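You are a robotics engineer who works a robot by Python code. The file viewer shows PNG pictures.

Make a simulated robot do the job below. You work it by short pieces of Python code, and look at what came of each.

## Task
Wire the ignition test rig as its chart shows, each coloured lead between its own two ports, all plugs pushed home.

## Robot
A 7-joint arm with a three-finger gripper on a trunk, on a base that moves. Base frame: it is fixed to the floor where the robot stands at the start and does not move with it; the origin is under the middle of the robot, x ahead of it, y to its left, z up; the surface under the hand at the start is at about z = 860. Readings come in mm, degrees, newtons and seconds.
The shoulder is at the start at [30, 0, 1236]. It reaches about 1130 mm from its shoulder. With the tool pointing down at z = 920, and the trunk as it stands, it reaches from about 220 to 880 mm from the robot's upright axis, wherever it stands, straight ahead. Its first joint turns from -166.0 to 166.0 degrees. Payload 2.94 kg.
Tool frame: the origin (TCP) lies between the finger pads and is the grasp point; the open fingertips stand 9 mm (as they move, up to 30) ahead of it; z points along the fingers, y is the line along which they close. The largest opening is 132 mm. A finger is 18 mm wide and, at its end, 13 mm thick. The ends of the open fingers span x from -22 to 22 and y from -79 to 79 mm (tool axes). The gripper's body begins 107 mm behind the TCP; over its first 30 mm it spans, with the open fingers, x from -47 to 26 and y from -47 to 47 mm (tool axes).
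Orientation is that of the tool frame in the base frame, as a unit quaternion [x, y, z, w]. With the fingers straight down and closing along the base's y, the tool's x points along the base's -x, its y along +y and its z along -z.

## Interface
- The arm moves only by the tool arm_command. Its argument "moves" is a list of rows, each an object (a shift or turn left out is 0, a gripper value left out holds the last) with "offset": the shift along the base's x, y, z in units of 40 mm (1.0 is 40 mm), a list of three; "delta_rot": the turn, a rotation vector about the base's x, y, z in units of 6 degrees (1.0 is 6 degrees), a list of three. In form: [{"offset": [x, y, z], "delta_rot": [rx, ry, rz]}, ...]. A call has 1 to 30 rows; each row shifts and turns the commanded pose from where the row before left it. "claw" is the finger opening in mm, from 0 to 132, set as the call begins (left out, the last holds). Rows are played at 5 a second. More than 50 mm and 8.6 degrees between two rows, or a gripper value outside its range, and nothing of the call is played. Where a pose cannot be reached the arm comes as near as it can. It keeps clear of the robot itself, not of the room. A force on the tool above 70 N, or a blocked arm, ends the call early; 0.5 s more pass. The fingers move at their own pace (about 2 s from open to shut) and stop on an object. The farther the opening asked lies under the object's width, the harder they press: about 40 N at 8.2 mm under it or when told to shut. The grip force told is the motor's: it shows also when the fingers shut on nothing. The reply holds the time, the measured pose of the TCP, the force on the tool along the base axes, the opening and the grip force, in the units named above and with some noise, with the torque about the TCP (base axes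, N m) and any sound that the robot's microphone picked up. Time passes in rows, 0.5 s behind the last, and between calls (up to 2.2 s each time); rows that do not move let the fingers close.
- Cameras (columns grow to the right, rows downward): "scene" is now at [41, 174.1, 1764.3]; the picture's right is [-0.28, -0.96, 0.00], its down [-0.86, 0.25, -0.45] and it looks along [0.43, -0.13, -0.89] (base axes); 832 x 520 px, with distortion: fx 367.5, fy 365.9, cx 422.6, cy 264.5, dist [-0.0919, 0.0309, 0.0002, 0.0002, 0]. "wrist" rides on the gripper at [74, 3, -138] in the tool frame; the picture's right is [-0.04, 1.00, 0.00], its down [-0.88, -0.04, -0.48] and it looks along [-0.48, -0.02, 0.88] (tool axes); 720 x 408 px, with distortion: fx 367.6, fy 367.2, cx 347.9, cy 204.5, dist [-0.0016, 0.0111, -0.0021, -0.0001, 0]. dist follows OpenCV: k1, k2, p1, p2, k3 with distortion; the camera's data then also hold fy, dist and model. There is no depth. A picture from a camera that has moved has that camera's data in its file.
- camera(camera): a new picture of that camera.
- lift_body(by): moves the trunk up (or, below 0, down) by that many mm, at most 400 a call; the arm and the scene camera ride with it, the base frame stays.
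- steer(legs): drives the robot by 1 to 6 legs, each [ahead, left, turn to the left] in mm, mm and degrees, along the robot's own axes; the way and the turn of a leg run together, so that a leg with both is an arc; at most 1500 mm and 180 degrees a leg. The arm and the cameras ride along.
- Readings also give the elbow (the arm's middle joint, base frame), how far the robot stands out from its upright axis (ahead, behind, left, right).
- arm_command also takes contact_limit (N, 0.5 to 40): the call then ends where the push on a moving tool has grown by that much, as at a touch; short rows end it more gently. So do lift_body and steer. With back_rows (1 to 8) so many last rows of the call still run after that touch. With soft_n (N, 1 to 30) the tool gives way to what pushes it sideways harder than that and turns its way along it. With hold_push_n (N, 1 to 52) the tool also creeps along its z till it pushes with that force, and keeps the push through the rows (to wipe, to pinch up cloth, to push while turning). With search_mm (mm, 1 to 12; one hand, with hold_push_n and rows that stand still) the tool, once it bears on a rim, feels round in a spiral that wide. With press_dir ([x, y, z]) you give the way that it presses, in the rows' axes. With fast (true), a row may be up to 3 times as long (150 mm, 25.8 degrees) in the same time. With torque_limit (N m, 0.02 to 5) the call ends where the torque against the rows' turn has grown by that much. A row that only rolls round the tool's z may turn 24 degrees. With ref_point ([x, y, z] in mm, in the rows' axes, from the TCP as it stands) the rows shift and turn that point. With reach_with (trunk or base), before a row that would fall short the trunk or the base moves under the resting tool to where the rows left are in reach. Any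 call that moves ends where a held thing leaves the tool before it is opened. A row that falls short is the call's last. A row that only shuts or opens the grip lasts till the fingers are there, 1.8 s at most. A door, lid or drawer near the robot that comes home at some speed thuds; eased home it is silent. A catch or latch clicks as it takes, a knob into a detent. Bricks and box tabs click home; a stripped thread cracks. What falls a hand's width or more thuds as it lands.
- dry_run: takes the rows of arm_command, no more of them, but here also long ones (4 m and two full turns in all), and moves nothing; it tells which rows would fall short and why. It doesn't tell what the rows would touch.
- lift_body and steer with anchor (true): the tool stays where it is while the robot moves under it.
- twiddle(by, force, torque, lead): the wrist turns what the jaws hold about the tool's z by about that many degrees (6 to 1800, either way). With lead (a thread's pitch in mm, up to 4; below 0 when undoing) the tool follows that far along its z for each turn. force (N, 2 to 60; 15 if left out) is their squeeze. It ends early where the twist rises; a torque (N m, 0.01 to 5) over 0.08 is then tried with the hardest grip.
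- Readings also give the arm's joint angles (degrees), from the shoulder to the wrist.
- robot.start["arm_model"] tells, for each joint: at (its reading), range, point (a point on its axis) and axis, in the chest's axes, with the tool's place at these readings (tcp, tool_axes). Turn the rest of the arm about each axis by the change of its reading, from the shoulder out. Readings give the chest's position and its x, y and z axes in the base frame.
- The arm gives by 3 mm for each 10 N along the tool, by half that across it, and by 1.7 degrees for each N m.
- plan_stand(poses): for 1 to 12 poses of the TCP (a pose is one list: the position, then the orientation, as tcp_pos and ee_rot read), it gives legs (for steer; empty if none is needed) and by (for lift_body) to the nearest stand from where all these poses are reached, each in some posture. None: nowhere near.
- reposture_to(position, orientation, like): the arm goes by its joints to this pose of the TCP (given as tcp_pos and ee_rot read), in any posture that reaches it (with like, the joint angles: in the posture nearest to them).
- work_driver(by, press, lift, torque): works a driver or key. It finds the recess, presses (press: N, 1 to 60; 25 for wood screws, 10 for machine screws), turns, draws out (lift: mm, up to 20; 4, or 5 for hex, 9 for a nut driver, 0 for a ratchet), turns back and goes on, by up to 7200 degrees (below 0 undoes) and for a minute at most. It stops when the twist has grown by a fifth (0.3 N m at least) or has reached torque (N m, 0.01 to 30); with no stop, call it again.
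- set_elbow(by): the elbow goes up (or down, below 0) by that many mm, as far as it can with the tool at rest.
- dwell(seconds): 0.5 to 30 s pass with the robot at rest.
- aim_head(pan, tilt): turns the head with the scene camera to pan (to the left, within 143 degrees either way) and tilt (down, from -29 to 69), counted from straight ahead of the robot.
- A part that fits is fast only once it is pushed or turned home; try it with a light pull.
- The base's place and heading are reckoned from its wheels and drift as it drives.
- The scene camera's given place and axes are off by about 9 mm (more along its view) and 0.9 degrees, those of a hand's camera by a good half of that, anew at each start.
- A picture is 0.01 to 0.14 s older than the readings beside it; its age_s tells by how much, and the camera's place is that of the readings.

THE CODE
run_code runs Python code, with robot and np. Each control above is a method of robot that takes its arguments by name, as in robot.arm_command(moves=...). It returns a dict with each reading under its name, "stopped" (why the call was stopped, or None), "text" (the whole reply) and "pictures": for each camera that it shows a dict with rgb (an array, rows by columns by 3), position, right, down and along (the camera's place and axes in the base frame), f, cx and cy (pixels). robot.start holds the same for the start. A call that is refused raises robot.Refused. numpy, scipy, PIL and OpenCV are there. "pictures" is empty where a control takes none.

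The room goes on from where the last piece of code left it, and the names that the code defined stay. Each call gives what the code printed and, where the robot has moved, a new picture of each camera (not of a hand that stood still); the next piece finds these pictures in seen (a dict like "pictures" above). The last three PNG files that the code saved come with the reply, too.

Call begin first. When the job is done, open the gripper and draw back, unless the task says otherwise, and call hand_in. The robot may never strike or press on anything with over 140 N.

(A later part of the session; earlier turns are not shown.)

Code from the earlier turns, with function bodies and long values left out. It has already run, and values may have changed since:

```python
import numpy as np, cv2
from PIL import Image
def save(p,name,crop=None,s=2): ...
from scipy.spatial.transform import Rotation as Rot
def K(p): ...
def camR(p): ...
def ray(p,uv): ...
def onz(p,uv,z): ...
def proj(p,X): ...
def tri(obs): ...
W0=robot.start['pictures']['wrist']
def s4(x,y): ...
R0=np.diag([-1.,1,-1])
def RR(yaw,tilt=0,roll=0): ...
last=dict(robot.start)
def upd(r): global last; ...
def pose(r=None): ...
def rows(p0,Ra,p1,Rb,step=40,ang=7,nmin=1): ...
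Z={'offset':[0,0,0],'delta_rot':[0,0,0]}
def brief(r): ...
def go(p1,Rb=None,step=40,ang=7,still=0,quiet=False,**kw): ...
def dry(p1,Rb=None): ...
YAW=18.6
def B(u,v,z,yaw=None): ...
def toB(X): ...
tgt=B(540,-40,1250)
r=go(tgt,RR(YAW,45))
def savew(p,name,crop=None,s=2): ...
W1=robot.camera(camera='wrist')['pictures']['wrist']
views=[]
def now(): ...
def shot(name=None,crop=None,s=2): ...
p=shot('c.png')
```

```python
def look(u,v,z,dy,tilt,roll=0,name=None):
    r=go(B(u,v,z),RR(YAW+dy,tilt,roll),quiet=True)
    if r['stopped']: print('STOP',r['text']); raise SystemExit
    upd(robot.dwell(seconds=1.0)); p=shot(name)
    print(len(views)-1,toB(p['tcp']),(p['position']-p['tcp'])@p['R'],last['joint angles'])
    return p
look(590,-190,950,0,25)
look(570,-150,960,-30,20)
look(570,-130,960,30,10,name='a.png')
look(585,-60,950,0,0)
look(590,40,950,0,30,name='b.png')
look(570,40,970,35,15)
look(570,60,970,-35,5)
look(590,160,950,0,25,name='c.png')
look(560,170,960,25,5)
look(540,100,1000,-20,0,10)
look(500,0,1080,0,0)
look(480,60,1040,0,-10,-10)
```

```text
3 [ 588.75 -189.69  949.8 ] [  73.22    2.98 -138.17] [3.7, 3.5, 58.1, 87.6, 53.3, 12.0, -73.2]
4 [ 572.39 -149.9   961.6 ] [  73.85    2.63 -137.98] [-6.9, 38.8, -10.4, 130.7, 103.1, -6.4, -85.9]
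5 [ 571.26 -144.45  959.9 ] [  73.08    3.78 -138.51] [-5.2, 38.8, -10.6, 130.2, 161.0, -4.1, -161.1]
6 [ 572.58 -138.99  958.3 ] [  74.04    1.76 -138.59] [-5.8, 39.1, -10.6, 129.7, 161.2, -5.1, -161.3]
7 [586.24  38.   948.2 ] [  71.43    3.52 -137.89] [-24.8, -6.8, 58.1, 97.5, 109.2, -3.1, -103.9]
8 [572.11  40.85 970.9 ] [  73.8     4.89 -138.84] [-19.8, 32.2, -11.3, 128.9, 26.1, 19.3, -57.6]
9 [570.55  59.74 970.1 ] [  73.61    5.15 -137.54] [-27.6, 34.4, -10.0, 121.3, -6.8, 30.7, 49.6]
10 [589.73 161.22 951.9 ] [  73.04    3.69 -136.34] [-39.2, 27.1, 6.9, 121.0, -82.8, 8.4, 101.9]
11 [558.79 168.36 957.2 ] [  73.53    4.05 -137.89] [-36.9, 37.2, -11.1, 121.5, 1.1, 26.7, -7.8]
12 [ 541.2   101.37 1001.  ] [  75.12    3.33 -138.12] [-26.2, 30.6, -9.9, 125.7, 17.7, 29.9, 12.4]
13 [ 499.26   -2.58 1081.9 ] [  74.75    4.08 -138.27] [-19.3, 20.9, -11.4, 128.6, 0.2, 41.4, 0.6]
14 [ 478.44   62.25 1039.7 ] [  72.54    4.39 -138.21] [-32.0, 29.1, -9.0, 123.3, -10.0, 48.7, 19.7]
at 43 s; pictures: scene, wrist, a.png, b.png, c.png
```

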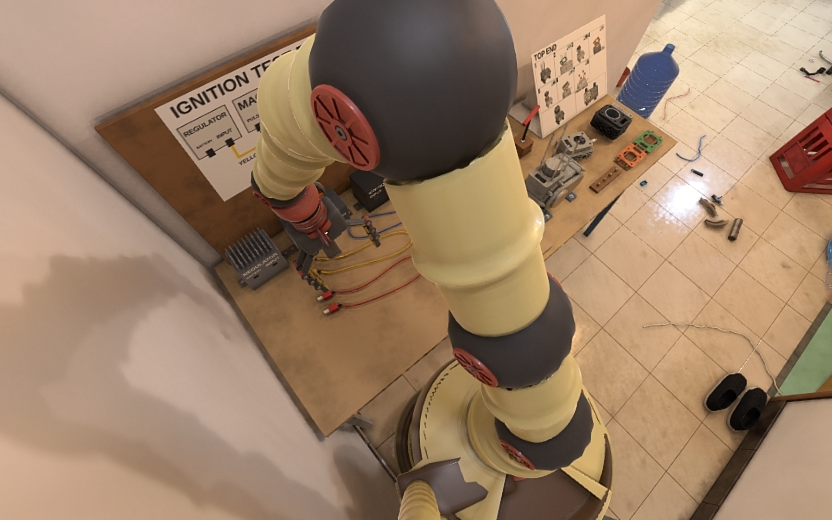

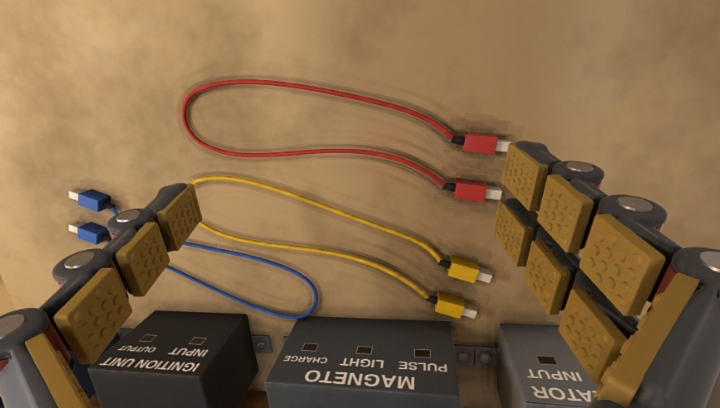

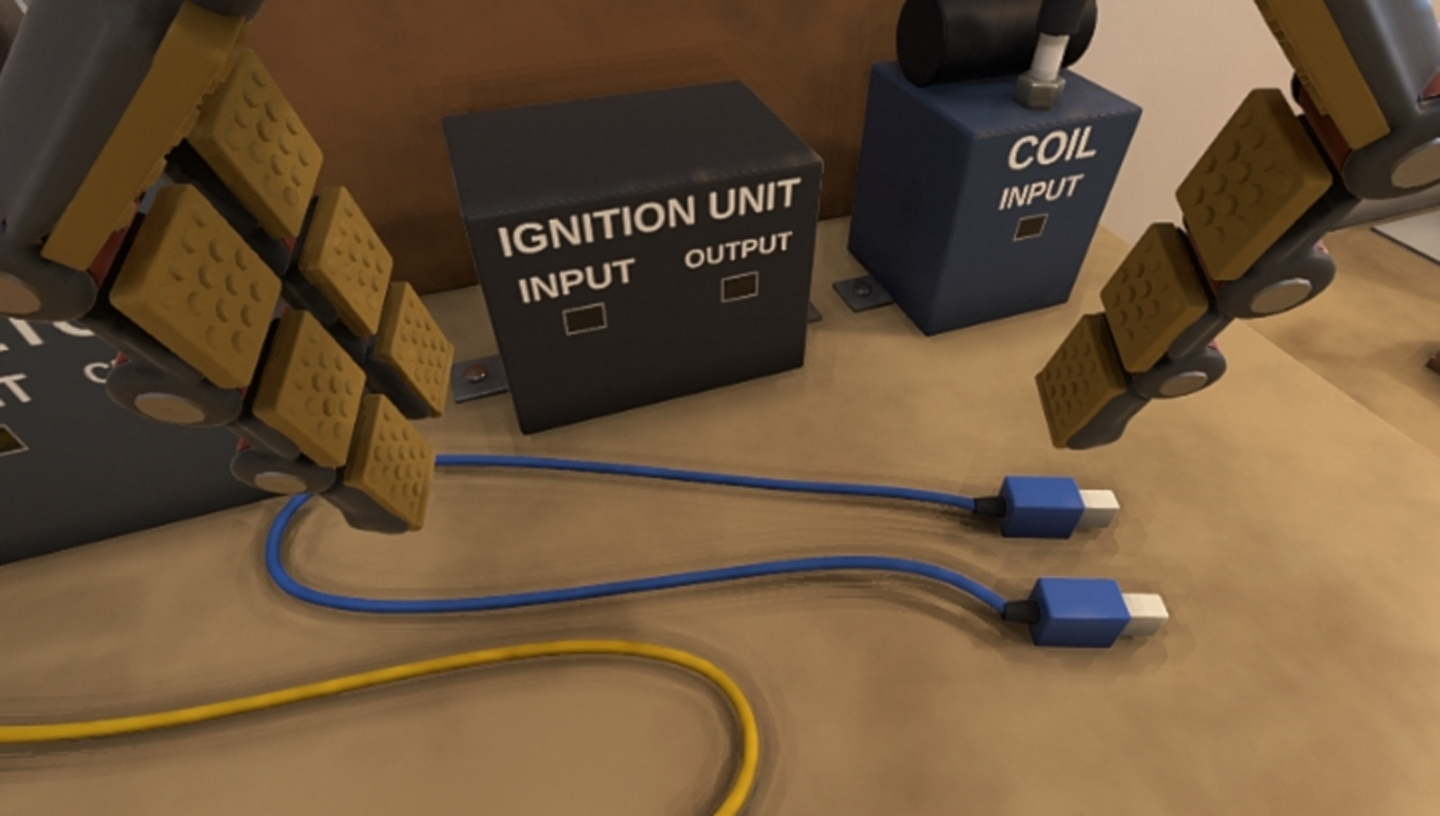

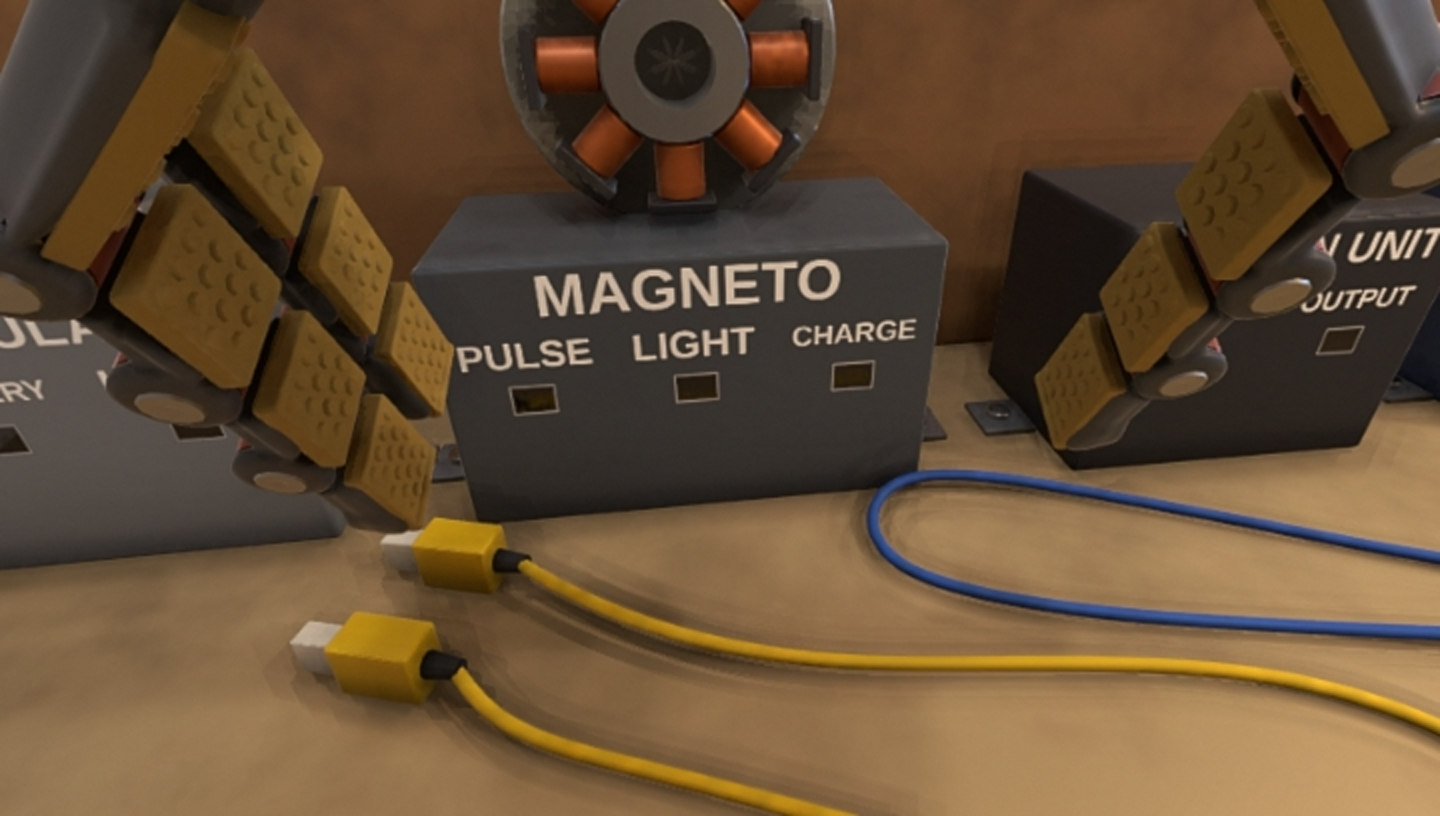

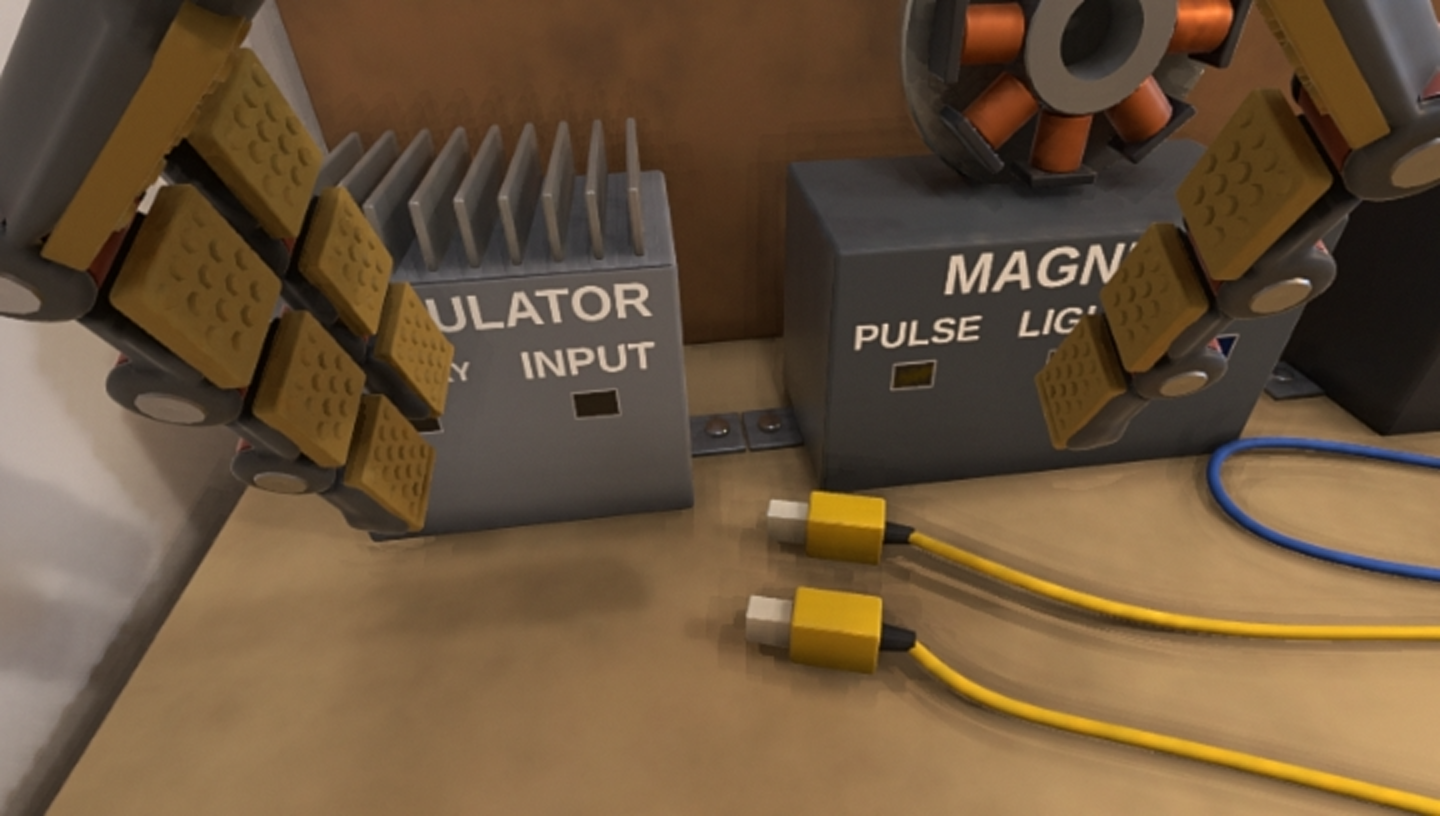

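```python
print(last['text'])
P=[];Q=[];C=[];CR=[]
for i in range(8):
    r=now(); P.append(r['tcp_pos']);Q.append(r['ee_rot'])
    p=robot.camera(camera='wrist')['pictures']['wrist']; C.append(p['position']); CR.append(Rot.from_matrix(camR(p)).as_rotvec(degrees=True))
print(np.array(P)); print(np.array(Q)*100); print(np.array(C)); print(np.array(CR))
```

```text
time_s: 43.2
tcp_pos: [433.6, 211.6, 1039.7]
ee_rot: [-0.17, 0.978, -0.101, -0.071]
force: [0.4, 0.9, -0.1]
mean force: [0.08, 0.0, 0.11]
torque: [-0.01, -0.01, 0.03]
finger_gap: 132.0
finger_force: 0.1
joint angles: [-32.0, 29.1, -9.0, 123.3, -10.0, 48.7, 19.7]
elbow: [220.3, 120.0, 1608.2]
trunk travel left (down, up): [-282.0, 258.0]
robot x, y, heading: [4.3, -0.4, 0.2]
stands out: [529.0, 270.0, 336.0, 270.0]
chest position: [3.4, 4.1, 1217.4]
chest axes: [[1.0, 0.0, -0.0039], [0.0, 1.0, -0.0031], [0.0039, 0.0031, 1.0]]
head pan, tilt: [-16.0, 63.2]
[[ 433.5  211.5 1039.8]
 [ 433.5  211.5 1039.8]
 [ 433.5  211.5 1039.8]
 [ 433.5  211.5 1039.8]
 [ 433.5  211.5 1039.8]
 [ 433.5  211.5 1039.8]
 [ 433.5  211.5 1039.8]
 [ 433.5  211.5 1039.8]]
[[-17.   97.8 -10.1  -7.1]
 [-17.   97.8 -10.1  -7.1]
 [-17.   97.8 -10.1  -7.1]
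 [-17.   97.8 -10.1  -7.1]
 [-17.   97.8 -10.1  -7.1]
 [-17.   97.8 -10.1  -7.1]
 [-17.   97.8 -10.1  -7.1]
 [-17.   97.8 -10.1  -7.1]]
[[ 378.9  223.1 1185.5]
 [ 378.9  223.1 1185.5]
 [ 378.9  223.1 1185.5]
 [ 378.9  223.1 1185.6]
 [ 378.9  223.1 1185.6]
 [ 378.9  223.1 1185.6]
 [ 378.9  223.1 1185.5]
 [ 378.9  223.1 1185.6]]
[[ 92.24 131.08  12.82]
 [ 92.24 131.08  12.82]
 [ 92.24 131.08  12.82]
 [ 92.24 131.08  12.82]
 [ 92.24 131.08  12.82]
 [ 92.24 131.08  12.82]
 [ 92.24 131.08  12.82]
 [ 92.24 131.08  12.82]]
at 47 s; pictures: scene, wrist
```

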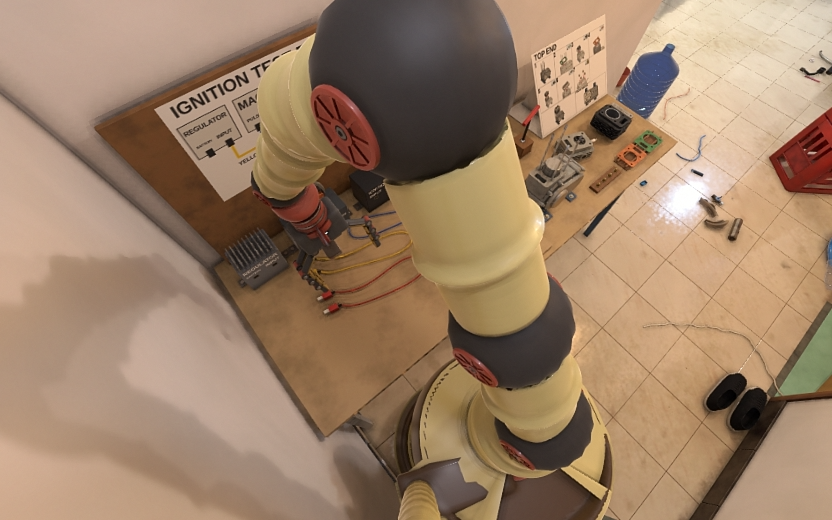

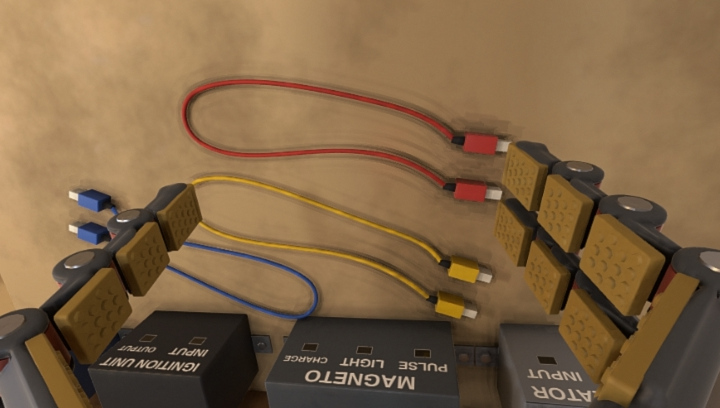

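```python
from scipy.optimize import least_squares
from scipy.sparse import lil_matrix
mask=np.full((408,720),255,np.uint8)
cv2.fillPoly(mask,[np.array([[0,305],[45,290],[48,255],[105,235],[105,205],[165,178],[198,178],[208,222],[175,262],[135,320],[90,368],[95,408],[0,408]]),
   np.array([[500,138],[550,135],[610,165],[610,190],[670,200],[672,245],[720,240],[720,408],[585,408],[552,335],[520,290],[490,240],[492,195]])],0)
sift=cv2.SIFT_create(contrastThreshold=0.02)
def feats(p):
    g=cv2.cvtColor(p['rgb'],cv2.COLOR_RGB2GRAY); g=cv2.resize(g,None,fx=2,fy=2,interpolation=cv2.INTER_CUBIC)
    k,d=sift.detectAndCompute(g,cv2.resize(mask,None,fx=2,fy=2))
    pts=np.array([x.pt for x in k]); sz=np.array([x.size for x in k])
    pts=(pts-0.25+0.5)/2-0.5
    ok=sz<14
    return pts[ok],d[ok]
F=[feats(p) for p in views]
print([len(f[0]) for f in F])
def nrm(p,pts): 
    n=cv2.undistortPoints(np.array(pts,float).reshape(-1,1,2),K(p),np.array(p['dist'],float))[:,0]
    return np.c_[n,np.ones(len(n))]
pairs=[]
bf=cv2.BFMatcher()
for i in range(len(views)):
    for j in range(i+1,len(views)):
        m=bf.knnMatch(F[i][1],F[j][1],k=2)
        g=[a for a,b in m if a.distance<0.7*b.distance]
        if len(g)<6: continue
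        a=nrm(views[i],F[i][0][[x.queryIdx for x in g]]); b=nrm(views[j],F[j][0][[x.trainIdx for x in g]])
        da=a@camR(views[i]).T; db=b@camR(views[j]).T; t=views[j]['position']-views[i]['position']
        n=np.cross(t,da); n/=np.linalg.norm(n,axis=1)[:,None]
        e=np.abs((n*db).sum(1))/np.linalg.norm(db,axis=1)*367
        for x,ee in zip(g,e):
            if ee<8: pairs.append(((i,x.queryIdx),(j,x.trainIdx)))
par={}
def fnd(a):
    while par.setdefault(a,a)!=a: a=par[a]
    return a
def key(a): return (a[0],)+tuple(F[a[0]][0][a[1]].round(2))
for a,b in pairs: par[fnd(key(a))]=fnd(key(b))
tr={}
for a in list(par): tr.setdefault(fnd(a),[]).append(a)
tracks=[];X0=[]
for t in tr.values():
    if len(t)<3 or len(set(a[0] for a in t))<len(t): continue
    X,e=tri([(views[a[0]],np.array(a[1:])) for a in t])
    if np.abs(e).max()<10 and 840<X[2]<1200 and 300<toB(X)[0]<900: tracks.append(t);X0.append(X)
X0=np.array(X0); print(len(tracks),np.bincount([a[0] for t in tracks for a in t]))
oi=np.array([a[0] for t in tracks for a in t]); ot=np.array([k for k,t in enumerate(tracks) for a in t]); on=nrm(views[0],[a[1:] for t in tracks for a in t])[:,:2]
MR=np.mean([p['R'].T@camR(p) for p in views],0); u_,_,v_=np.linalg.svd(MR); MR=u_@v_
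Mt=np.mean([(p['position']-p['tcp'])@p['R'] for p in views],0); print(Mt,MR)
def ba(mode,sp=None,sr=None):
    nv=len(views)
    if mode=='cam': Cs=np.array([p['position'] for p in views]); Rs=np.array([camR(p) for p in views])
    else: Cs=np.array([p['tcp']+p['R']@Mt for p in views]); Rs=np.array([p['R']@MR for p in views])
    free=sp is not None
    def f(x):
        d=x[:6]; e=x[6:6+6*nv].reshape(nv,6)*(1 if free else 0); X=x[6+6*nv:].reshape(-1,3)
        C=Cs+Rs@d[:3]+e[:,:3]; R=Rot.from_rotvec(e[:,3:],degrees=True).as_matrix()@Rs@Rot.from_rotvec(d[3:],degrees=True).as_matrix()
        c=np.einsum('nij,ni->nj',R[oi],X[ot]-C[oi])
        r=((c[:,:2]/c[:,2:]-on)*367.4/0.4).ravel()
        ee=x[6:6+6*nv].reshape(nv,6)
        return np.r_[r,(ee/np.array([sp or 1]*3+[sr or 1]*3)).ravel(),d/np.array([5,5,5,.6,.6,.6])]
    x0=np.r_[np.zeros(6+6*nv),X0.ravel()]
    J=lil_matrix((2*len(oi)+6*nv+6,len(x0)),dtype=int)
    for k in range(len(oi)):
        J[2*k:2*k+2,:6]=1;J[2*k:2*k+2,6+6*oi[k]:12+6*oi[k]]=1;J[2*k:2*k+2,6+6*nv+3*ot[k]:9+6*nv+3*ot[k]]=1
    for k in range(6*nv): J[2*len(oi)+k,6+k]=1
    for k in range(6): J[2*len(oi)+6*nv+k,k]=1
    s=least_squares(f,x0,jac_sparsity=J,loss='soft_l1',x_scale='jac',max_nfev=150)
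    r=s.fun[:2*len(oi)]*.4
    print(mode,'delta',s.x[:6],'med',np.median(np.abs(r)),'cost',s.cost)
    if free: print(s.x[6:6+6*nv].reshape(nv,6))
    return s.x
xa=ba('cam');xb=ba('tcp')
```

```text
[771, 946, 825, 758, 929, 710, 716, 841, 1328, 1187, 705, 759, 1017, 1040, 1135]
320 [ 70  89  69  64  91 113 107  66  77  93  60  74 103  71 116]
[  73.56    3.49 -138.19] [[-0.04 -0.88 -0.48]
 [ 1.   -0.04 -0.02]
 [-0.   -0.48  0.88]]
cam delta [ 1.18 -0.16  1.36 -0.12 -0.45 -0.28] med 0.2257225812237328 cost 1645.2056657110388
tcp delta [ 0.6   0.97  0.47  0.04 -0.4  -0.17] med 0.31371297843415064 cost 2058.934090152854
at 47 s; pictures: none, as the robot has not moved
```

```python
def ba2(mode,sp,sr,it=25):
    # dense Gauss-Newton with robust weights
    nv=len(views)
    if mode=='cam': Cs=np.array([p['position'] for p in views]); Rs=np.array([camR(p) for p in views])
    else: Cs=np.array([p['tcp']+p['R']@Mt for p in views]); Rs=np.array([p['R']@MR for p in views])
    def res(x):
        d=x[:6]; e=x[6:6+6*nv].reshape(nv,6); X=x[6+6*nv:].reshape(-1,3)
        C=Cs+Rs@d[:3]+e[:,:3]; R=Rot.from_rotvec(e[:,3:],degrees=True).as_matrix()@Rs@Rot.from_rotvec(d[3:],degrees=True).as_matrix()
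        c=np.einsum('nij,ni->nj',R[oi],X[ot]-C[oi]); return ((c[:,:2]/c[:,2:]-on)*367.4)
    x=np.r_[np.zeros(6+6*nv),X0.ravel()]; n=len(x); N=len(oi)
    pw=np.r_[1/np.array([5,5,5,.6,.6,.6]),np.tile(1/np.array([sp]*3+[sr]*3),nv),np.full(X0.size,1e-4)]; xp=x.copy()
    for k in range(it):
        r=res(x); J=np.zeros((N,2,n)); h=1e-4
        for a in range(6):
            y=x.copy(); y[a]+=h; J[:,:,a]=(res(y)-r)/h
            y=x.copy(); y[6+a:6+6*nv:6]+=h; J[np.arange(N),:,6+6*oi+a]=(res(y)-r)/h
        for a in range(3):
            y=x.copy(); y[6+6*nv+a::3]+=h; J[np.arange(N),:,6+6*nv+3*ot+a]=(res(y)-r)/h
        e=np.linalg.norm(r,axis=1); w=1/0.3/np.sqrt(1+(e/(0.5 if k>4 else 3))**2)
        Jw=(J*w[:,None,None]).reshape(2*N,n); rw=(r*w[:,None]).ravel()
        H=Jw.T@Jw+np.diag(pw**2); x=x-np.linalg.solve(H,Jw.T@rw+pw**2*(x-xp))
    cov=np.linalg.inv(H)
    print(mode,x[:6],'sd',np.sqrt(np.diag(cov)[:6]),'med',np.median(np.abs(res(x))))
    print(x[6:6+6*nv].reshape(nv,6)); print('rms',x[6:6+6*nv].reshape(nv,6).std(0))
    return x
xa=ba2('cam',0.7,0.1); xb=ba2('tcp',0.7,0.1)
```

```text
cam [ 1.73 -1.11  2.1  -0.3  -0.5  -0.27] sd [0.66 0.83 0.93 0.09 0.08 0.08] med 0.08597338709513346
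[[ 0.12  0.73 -0.08  0.    0.04  0.07]
 [ 0.11  0.56 -0.57 -0.02  0.02 -0.05]
 [ 0.07 -0.14 -0.07 -0.09 -0.    0.01]
 [-0.03 -0.36  0.29 -0.05  0.01  0.06]
 [ 0.86  0.1  -0.59 -0.02 -0.11  0.04]
 [-0.3  -0.27 -0.27  0.05 -0.05  0.13]
 [ 0.36  0.41  0.13 -0.04  0.07  0.03]
 [-0.72  0.38 -0.26 -0.07  0.03 -0.01]
 [ 0.64  0.16 -0.29 -0.   -0.01 -0.02]
 [-0.49 -0.23  0.46  0.    0.01 -0.09]
 [-0.66 -0.35  0.96 -0.01  0.   -0.05]
 [-0.17 -0.33  0.74  0.   -0.05 -0.05]
 [ 0.43 -0.23 -0.27  0.03 -0.01 -0.12]
 [-0.09  0.42 -0.35  0.04 -0.03 -0.03]
 [-0.13 -0.84  0.16  0.07  0.03 -0.02]]
rms [0.44 0.42 0.44 0.04 0.04 0.06]
tcp [ 1.65 -1.93  3.62 -0.27 -0.4  -0.32] sd [0.66 0.83 0.93 0.09 0.08 0.08] med 0.08801010029483841
[[-0.43 -0.77 -0.13 -0.1   0.08  0.  ]
 [-0.14 -0.49  0.78  0.05  0.04  0.08]
 [-0.09  0.1  -0.3  -0.05  0.03  0.01]
 [ 0.27 -0.36  0.25 -0.06  0.    0.06]
 [ 0.42 -0.12 -1.01  0.03 -0.05 -0.04]
 [-0.14  0.29 -0.09 -0.04 -0.05  0.08]
 [ 0.03 -0.77  0.43  0.    0.03  0.05]
 [ 0.62  0.86  0.2   0.03 -0.01 -0.04]
 [-0.14  0.47  0.17  0.   -0.02 -0.08]
 [-0.01  1.23 -0.11  0.02  0.01 -0.01]
 [-0.04 -0.35 -0.27 -0.04  0.02 -0.09]
 [-0.41  0.04  0.7   0.06 -0.04 -0.05]
 [-0.49 -0.67 -0.05 -0.09 -0.03  0.01]
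 [-0.32  0.51 -0.26  0.03 -0.04 -0.03]
 [ 0.87  0.04 -0.31  0.15  0.04 -0.03]]
rms [0.38 0.57 0.43 0.06 0.04 0.05]
at 47 s; pictures: none, as the robot has not moved
```

```python
def avgpose(p):
    C=(p['position']+p['tcp']+p['R']@Mt)/2
    Rm=Rot.from_matrix([camR(p),p['R']@MR]).mean().as_matrix()
    return C,Rm
def withpose(p,C,Rm):
    q=dict(p); q['position']=C; q['right'],q['down'],q['along']=Rm.T; return q
raw=list(views)
views=[withpose(p,*avgpose(p)) for p in raw]
xc=ba2('cam',0.4,0.06)
views=list(raw)
D=xc[:6]; nv=len(raw)
def cal(p,e=np.zeros(6)):
    C,Rm=avgpose(p)
    return withpose(p,C+Rm@D[:3]+e[:3],Rot.from_rotvec(e[3:],degrees=True).as_matrix()@Rm@Rot.from_rotvec(D[3:],degrees=True).as_matrix())
CV=[cal(p,xc[6+6*i:12+6*i]) for i,p in enumerate(raw)]
XM=xc[6+6*nv:].reshape(-1,3)
Ct=Mt+MR@D[:3]; CRt=MR@Rot.from_rotvec(D[3:],degrees=True).as_matrix(); print('cam in tool',Ct,CRt)
XB=np.array([toB(x) for x in XM]); cnt=np.bincount(ot)
for nm,(a,b) in dict(reg=(185,310),mag=(-30,140),ign=(-210,-70),coil=(-350,-250)).items():
    s=(XB[:,1]>a)&(XB[:,1]<b)&(XB[:,2]>895)&(XB[:,2]<945)&(XB[:,0]<690)&(XB[:,0]>640)
    Y=XB[s]; 
    w=np.ones(len(Y))
    for k in range(10):
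        A=np.c_[np.ones(len(Y)),Y[:,1]-Y[:,1].mean(),Y[:,2]-925]
        c=np.linalg.lstsq(A*w[:,None],Y[:,0]*w,rcond=None)[0]; e=Y[:,0]-A@c; w=1/np.sqrt(1+(e/.3)**2)
    print(nm,len(Y),'v',Y[:,1].mean().round(1),'u',c[0].round(2),'yaw',-np.degrees(c[1]).round(2),'lean',np.degrees(c[2]).round(2),'mad',np.median(np.abs(e)).round(2))
print(np.sort(XB[XB[:,2]<880][:,2]))
```

```text
cam [ 1.81 -1.46  2.65 -0.28 -0.49 -0.28] sd [0.41 0.53 0.57 0.06 0.06 0.05] med 0.08815149500826305
[[-0.13 -0.   -0.28 -0.04  0.04  0.04]
 [-0.1  -0.    0.1   0.01  0.02  0.02]
 [-0.08 -0.08 -0.17 -0.04  0.02 -0.  ]
 [ 0.05 -0.29  0.23 -0.04 -0.01  0.02]
 [ 0.62 -0.09 -0.52  0.01 -0.04  0.  ]
 [-0.14  0.14 -0.08 -0.   -0.03  0.06]
 [ 0.17 -0.15  0.23 -0.01  0.03  0.01]
 [-0.02  0.52 -0.07 -0.01  0.    0.  ]
 [ 0.25  0.26 -0.06  0.01 -0.02 -0.02]
 [-0.28  0.39  0.13  0.01  0.01 -0.02]
 [-0.24 -0.39  0.25 -0.02  0.   -0.05]
 [-0.19 -0.11  0.65  0.03 -0.03 -0.04]
 [-0.   -0.4  -0.15 -0.04 -0.01 -0.04]
 [-0.13  0.36 -0.16  0.04 -0.01 -0.01]
 [ 0.23 -0.16 -0.09  0.08  0.03 -0.04]]
rms [0.23 0.27 0.27 0.03 0.02 0.03]
cam in tool [  73.51    5.3  -135.17] [[-0.04 -0.88 -0.48]
 [ 1.   -0.03 -0.03]
 [ 0.01 -0.48  0.88]]
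reg 30 v 220.7 u 650.96 yaw 4.99 lean -0.68 mad 0.11
mag 87 v 59.3 u 664.41 yaw 4.81 lean 0.89 mad 0.32
ign 49 v -146.6 u 682.09 yaw 4.92 lean 0.42 mad 0.26
code10:25: RuntimeWarning: Mean of empty slice.
  A=np.c_[np.ones(len(Y)),Y[:,1]-Y[:,1].mean(),Y[:,2]-925]
numpy/_core/_methods.py:144: RuntimeWarning: invalid value encountered in scalar divide
  ret = ret.dtype.type(ret / rcount)
code10:27: RuntimeWarning: Mean of empty slice.
  print(nm,len(Y),'v',Y[:,1].mean().round(1),'u',c[0].round(2),'yaw',-np.degrees(c[1]).round(2),'lean',np.degrees(c[2]).round(2),'mad',np.median(np.abs(e)).round(2))
numpy/_core/fromnumeric.py:3860: RuntimeWarning: Mean of empty slice.
  return _methods._mean(a, axis=axis, dtype=dtype,
coil 0 v nan u 0.0 yaw -0.0 lean 0.0 mad nan
[843.69 854.56 857.42 857.8  858.29 858.63 858.68 859.39 859.46 859.62 859.95 860.17 860.58 860.86 861.28 861.41 861.47 861.52 861.74 862.   862.2
 862.4  862.73 863.19 863.35 863.37 863.62 863.84 863.85 864.42 865.5  867.65 867.73 868.34 868.61 868.65 868.7  869.01 869.03 869.16 869.84 869.92
 870.06 870.43 870.49 870.5  870.53 871.01 871.22 872.75 872.81 872.83 874.59 875.27 875.31 875.77 875.81 875.84 876.   876.34 878.16 878.16 878.59
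 878.86 879.25 879.54 879.76]
at 47 s; pictures: none, as the robot has not moved
```

```python
YAW=23.5
XB=np.array([toB(x) for x in XM])
s=(XB[:,2]>895)&(XB[:,2]<945)&(abs(XB[:,0]-667)<3)&(cnt>=3)
Y=XB[s]; print(len(Y))
for a in range(-400,250,50):
    k=(Y[:,1]>a)&(Y[:,1]<=a+50)
    if k.sum(): print(a,k.sum(),np.median(Y[k,0]).round(2))
UF=np.median(Y[:,0]); print(UF)
def rect_face(p,v0,v1,z0,z1,s=5,u=None):
    vv,zz=np.meshgrid(v1-(np.arange(int((v1-v0)*s))+.5)/s,z1-(np.arange(int((z1-z0)*s))+.5)/s)
    X=B(np.full(vv.size,UF if u is None else u),vv.ravel(),zz.ravel()).T
    uv=fproj(p,X).reshape(*vv.shape,2).astype(np.float32)
    return cv2.remap(p['rgb'],uv[...,0],uv[...,1],cv2.INTER_CUBIC)
def fproj(p,X):
    c=(np.atleast_2d(X)-p['position'])@camR(p); x=c[:,0]/c[:,2]; y=c[:,1]/c[:,2]
    k1,k2,p1,p2,k3=p['dist']; r2=x*x+y*y; f=1+k1*r2+k2*r2*r2
    xd=x*f+2*p1*x*y+p2*(r2+2*x*x); yd=y*f+p1*(r2+2*y*y)+2*p2*x*y
    return np.c_[xd*p['f']+p['cx'],yd*p['fy']+p['cy']]
ims=[rect_face(CV[i],-400,260,850,960,2) for i in (0,10,7,1,2,3,4)]
Image.fromarray(np.vstack(ims)).save('a.png')
```

```text
185
-400 19 666.84
-350 2 666.46
-300 4 667.15
-250 20 666.99
-200 23 667.12
-100 12 666.69
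-50 28 667.14
0 37 667.24
50 10 667.06
100 12 667.35
150 14 667.35
200 4 667.16
667.1528094312104
at 47 s; pictures: a.png
```

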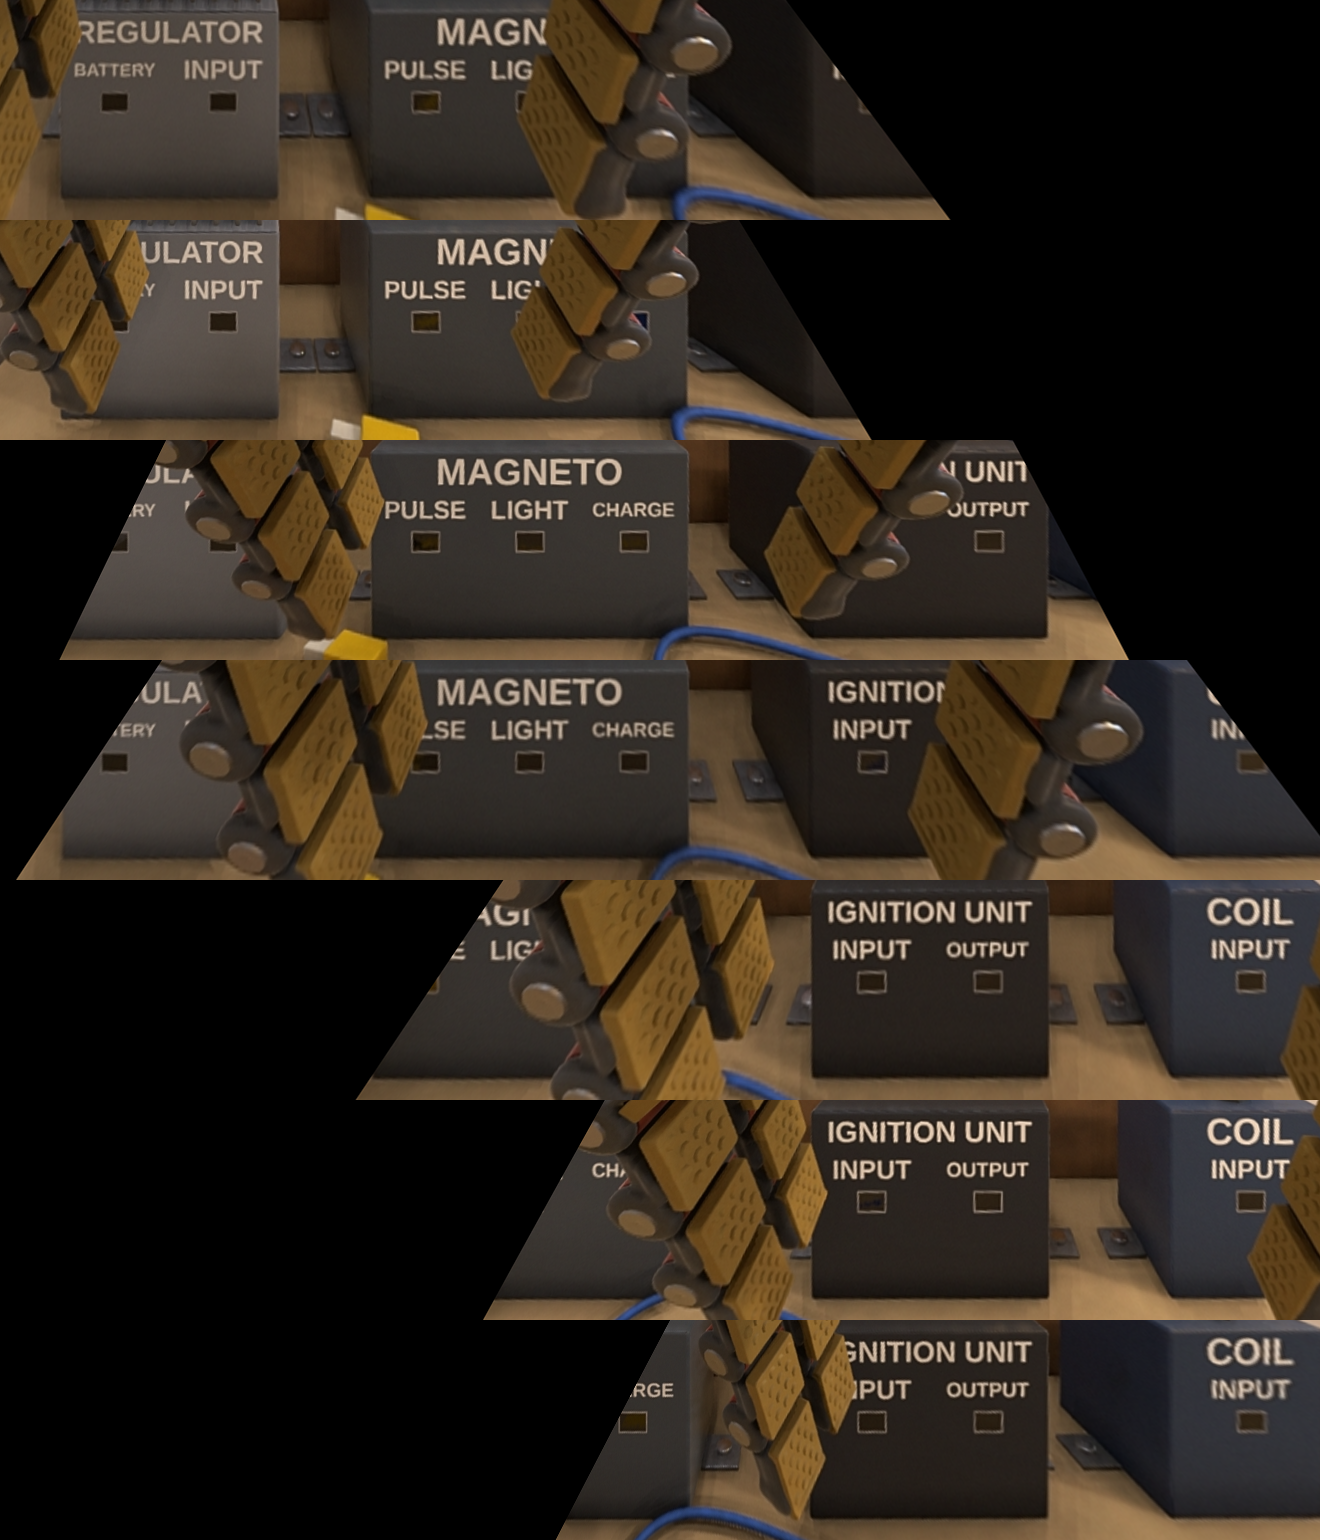

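```python
PV=dict(reg=148.3,pulse=47,charge=-57.2,ignin=-176,ignout=-234.2,coil=-365.5)
sel=dict(reg=(0,10,11),pulse=(7,10,8),charge=(7,1,9),ignin=(3,2,5),ignout=(3,4,5),coil=(3,4,2))
rowsI=[]
for k in range(3):
    rr=[]
    for n,v in PV.items():
        im=rect_face(CV[sel[n][k]],v-11,v+11,909-9,909+9,10).copy()
        im=np.clip(im*2.0,0,255).astype(np.uint8)
        cv2.line(im,(110,0),(110,180),(0,255,0),1);cv2.line(im,(0,90),(220,90),(0,255,0),1)
        rr.append(im)
    rowsI.append(np.hstack(rr))
Image.fromarray(np.vstack(rowsI)).save('a.png')
def rect_top(p,u0,u1,v0,v1,z,s=2,grid=None):
    vv,uu=np.meshgrid(v1-(np.arange(int((v1-v0)*s))+.5)/s,u1-(np.arange(int((u1-u0)*s))+.5)/s)
    X=B(uu.ravel(),vv.ravel(),np.full(vv.size,z)).T
    uv=fproj(p,X).reshape(*vv.shape,2).astype(np.float32)
    im=cv2.remap(p['rgb'],uv[...,0],uv[...,1],cv2.INTER_CUBIC)
    if grid:
        for u in np.arange(np.ceil(u0/grid)*grid,u1,grid):
            y=int((u1-u)*s); cv2.line(im,(0,y),(12,y),(255,255,255),1); cv2.putText(im,'%d'%u,(14,y+4),0,.4,(255,255,255))
        for v in np.arange(np.ceil(v0/grid)*grid,v1,grid):
            x=int((v1-v)*s); cv2.line(im,(x,0),(x,12),(255,255,255),1); cv2.putText(im,'%d'%v,(x-12,24),0,.4,(255,255,255))
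    return im
Image.fromarray(rect_top(cal(dict(W0,tcp=np.array(robot.start['tcp_pos']),R=pose(robot.start)[1])),300,720,-460,300,866,2,50)).save('b.png')
Image.fromarray(rect_top(CV[13],300,720,-460,300,866,2,50)).save('c.png')
```

```text
at 47 s; pictures: a.png, b.png, c.png
```

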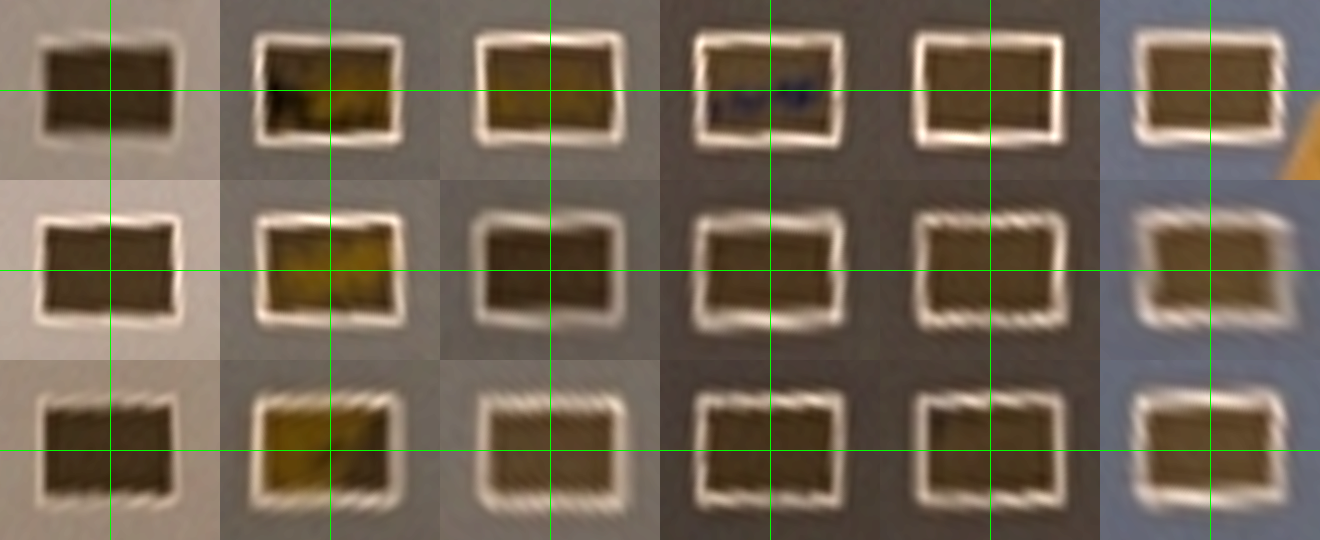

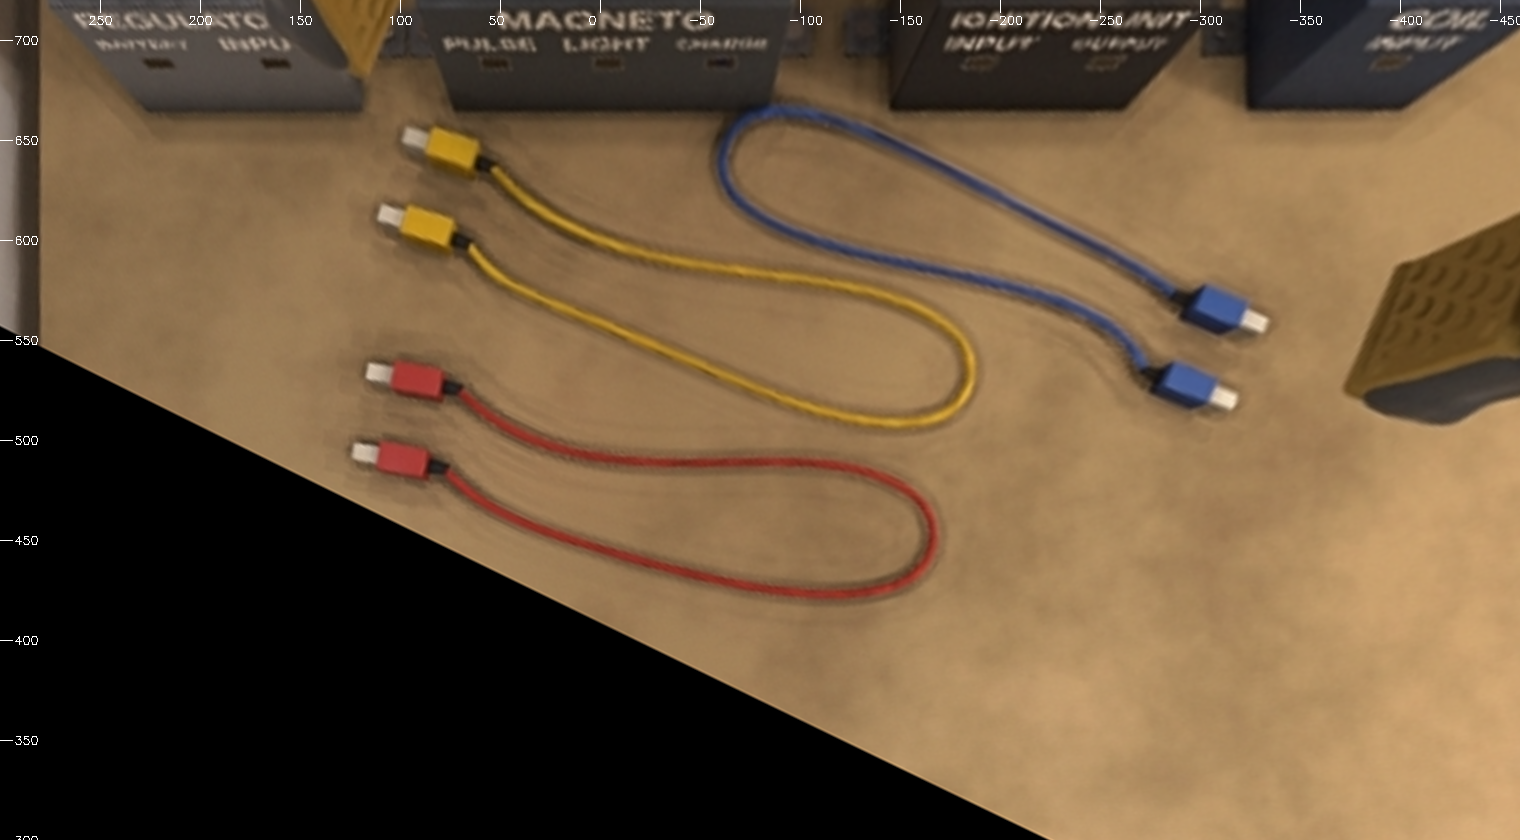

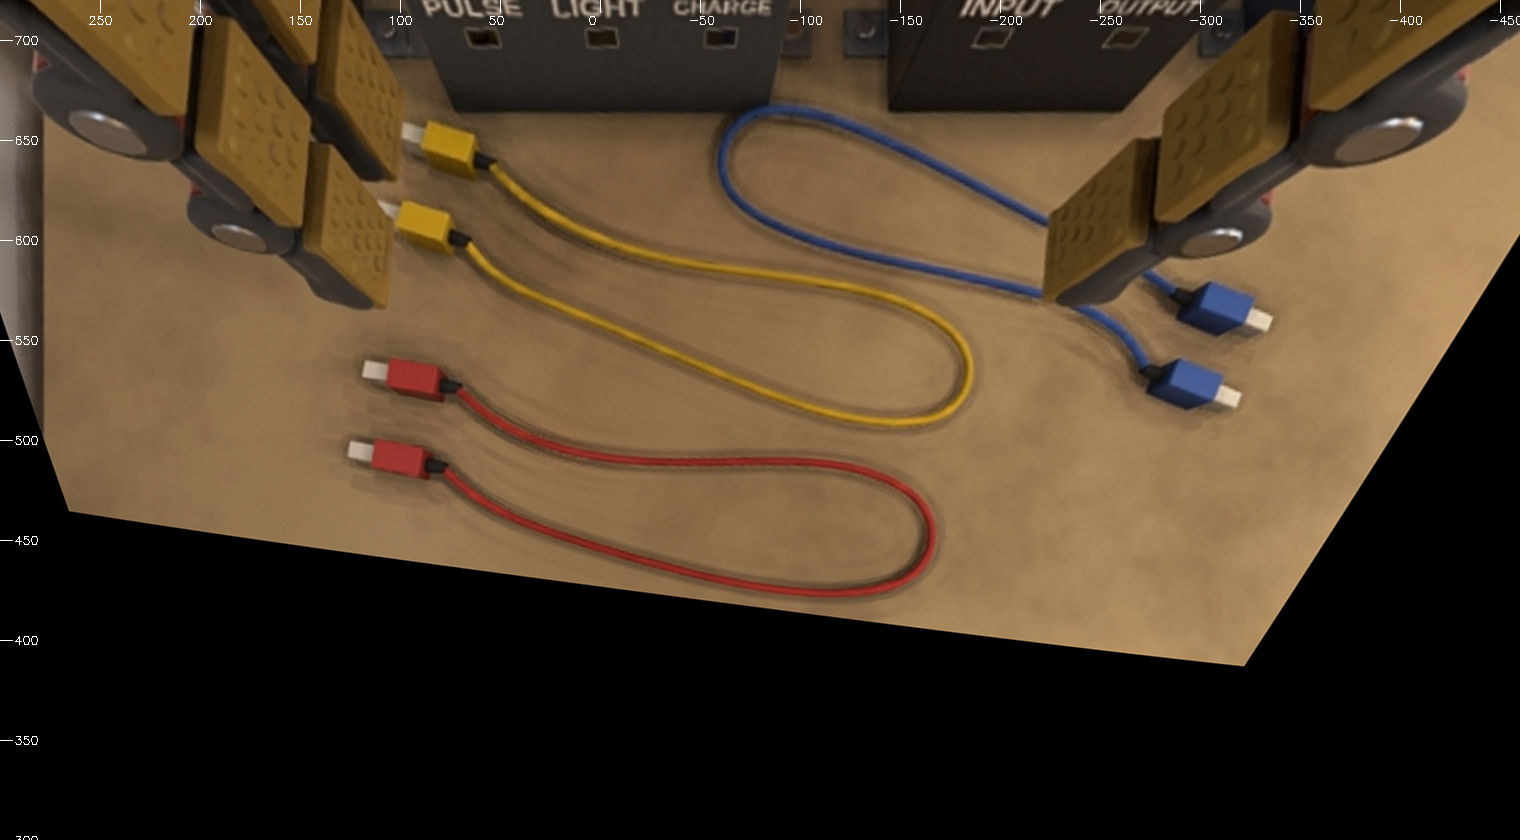

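```python
def zoom(p,X,half=(40,28),s=8):
    c=fproj(p,np.array(X))[0]; c=np.round(c).astype(int)
    # upright (rotated by 180) zoom; returns image and mapping
    W,H=2*half[0]*s,2*half[1]*s
    xs=c[0]-(np.arange(W)-W/2)/s; ys=c[1]-(np.arange(H)-H/2)/s
    xx,yy=np.meshgrid(xs,ys)
    im=cv2.remap(p['rgb'],xx.astype(np.float32),yy.astype(np.float32),cv2.INTER_CUBIC)
    to=lambda uv:np.c_[W/2-(np.atleast_2d(uv)[:,0]-c[0])*s,H/2-(np.atleast_2d(uv)[:,1]-c[1])*s]
    fr=lambda xy:np.array([c[0]-(xy[0]-W/2)/s,c[1]-(xy[1]-H/2)/s])
    return im,to,fr
def grid(ims,n):
    ims=list(ims)
    while len(ims)%n: ims.append(np.zeros_like(ims[0]))
    return np.vstack([np.hstack(ims[i:i+n]) for i in range(0,len(ims),n)])
Image.fromarray(grid([zoom(CV[i],B(606,88,868),(44,28))[0] for i in (10,7,11,12,0,8)],2)).save('a.png')
Image.fromarray(grid([zoom(CV[i],B(565,-312,868),(44,28))[0] for i in (2,3,4,5)],2)).save('b.png')
```

```text
at 47 s; pictures: a.png, b.png
```

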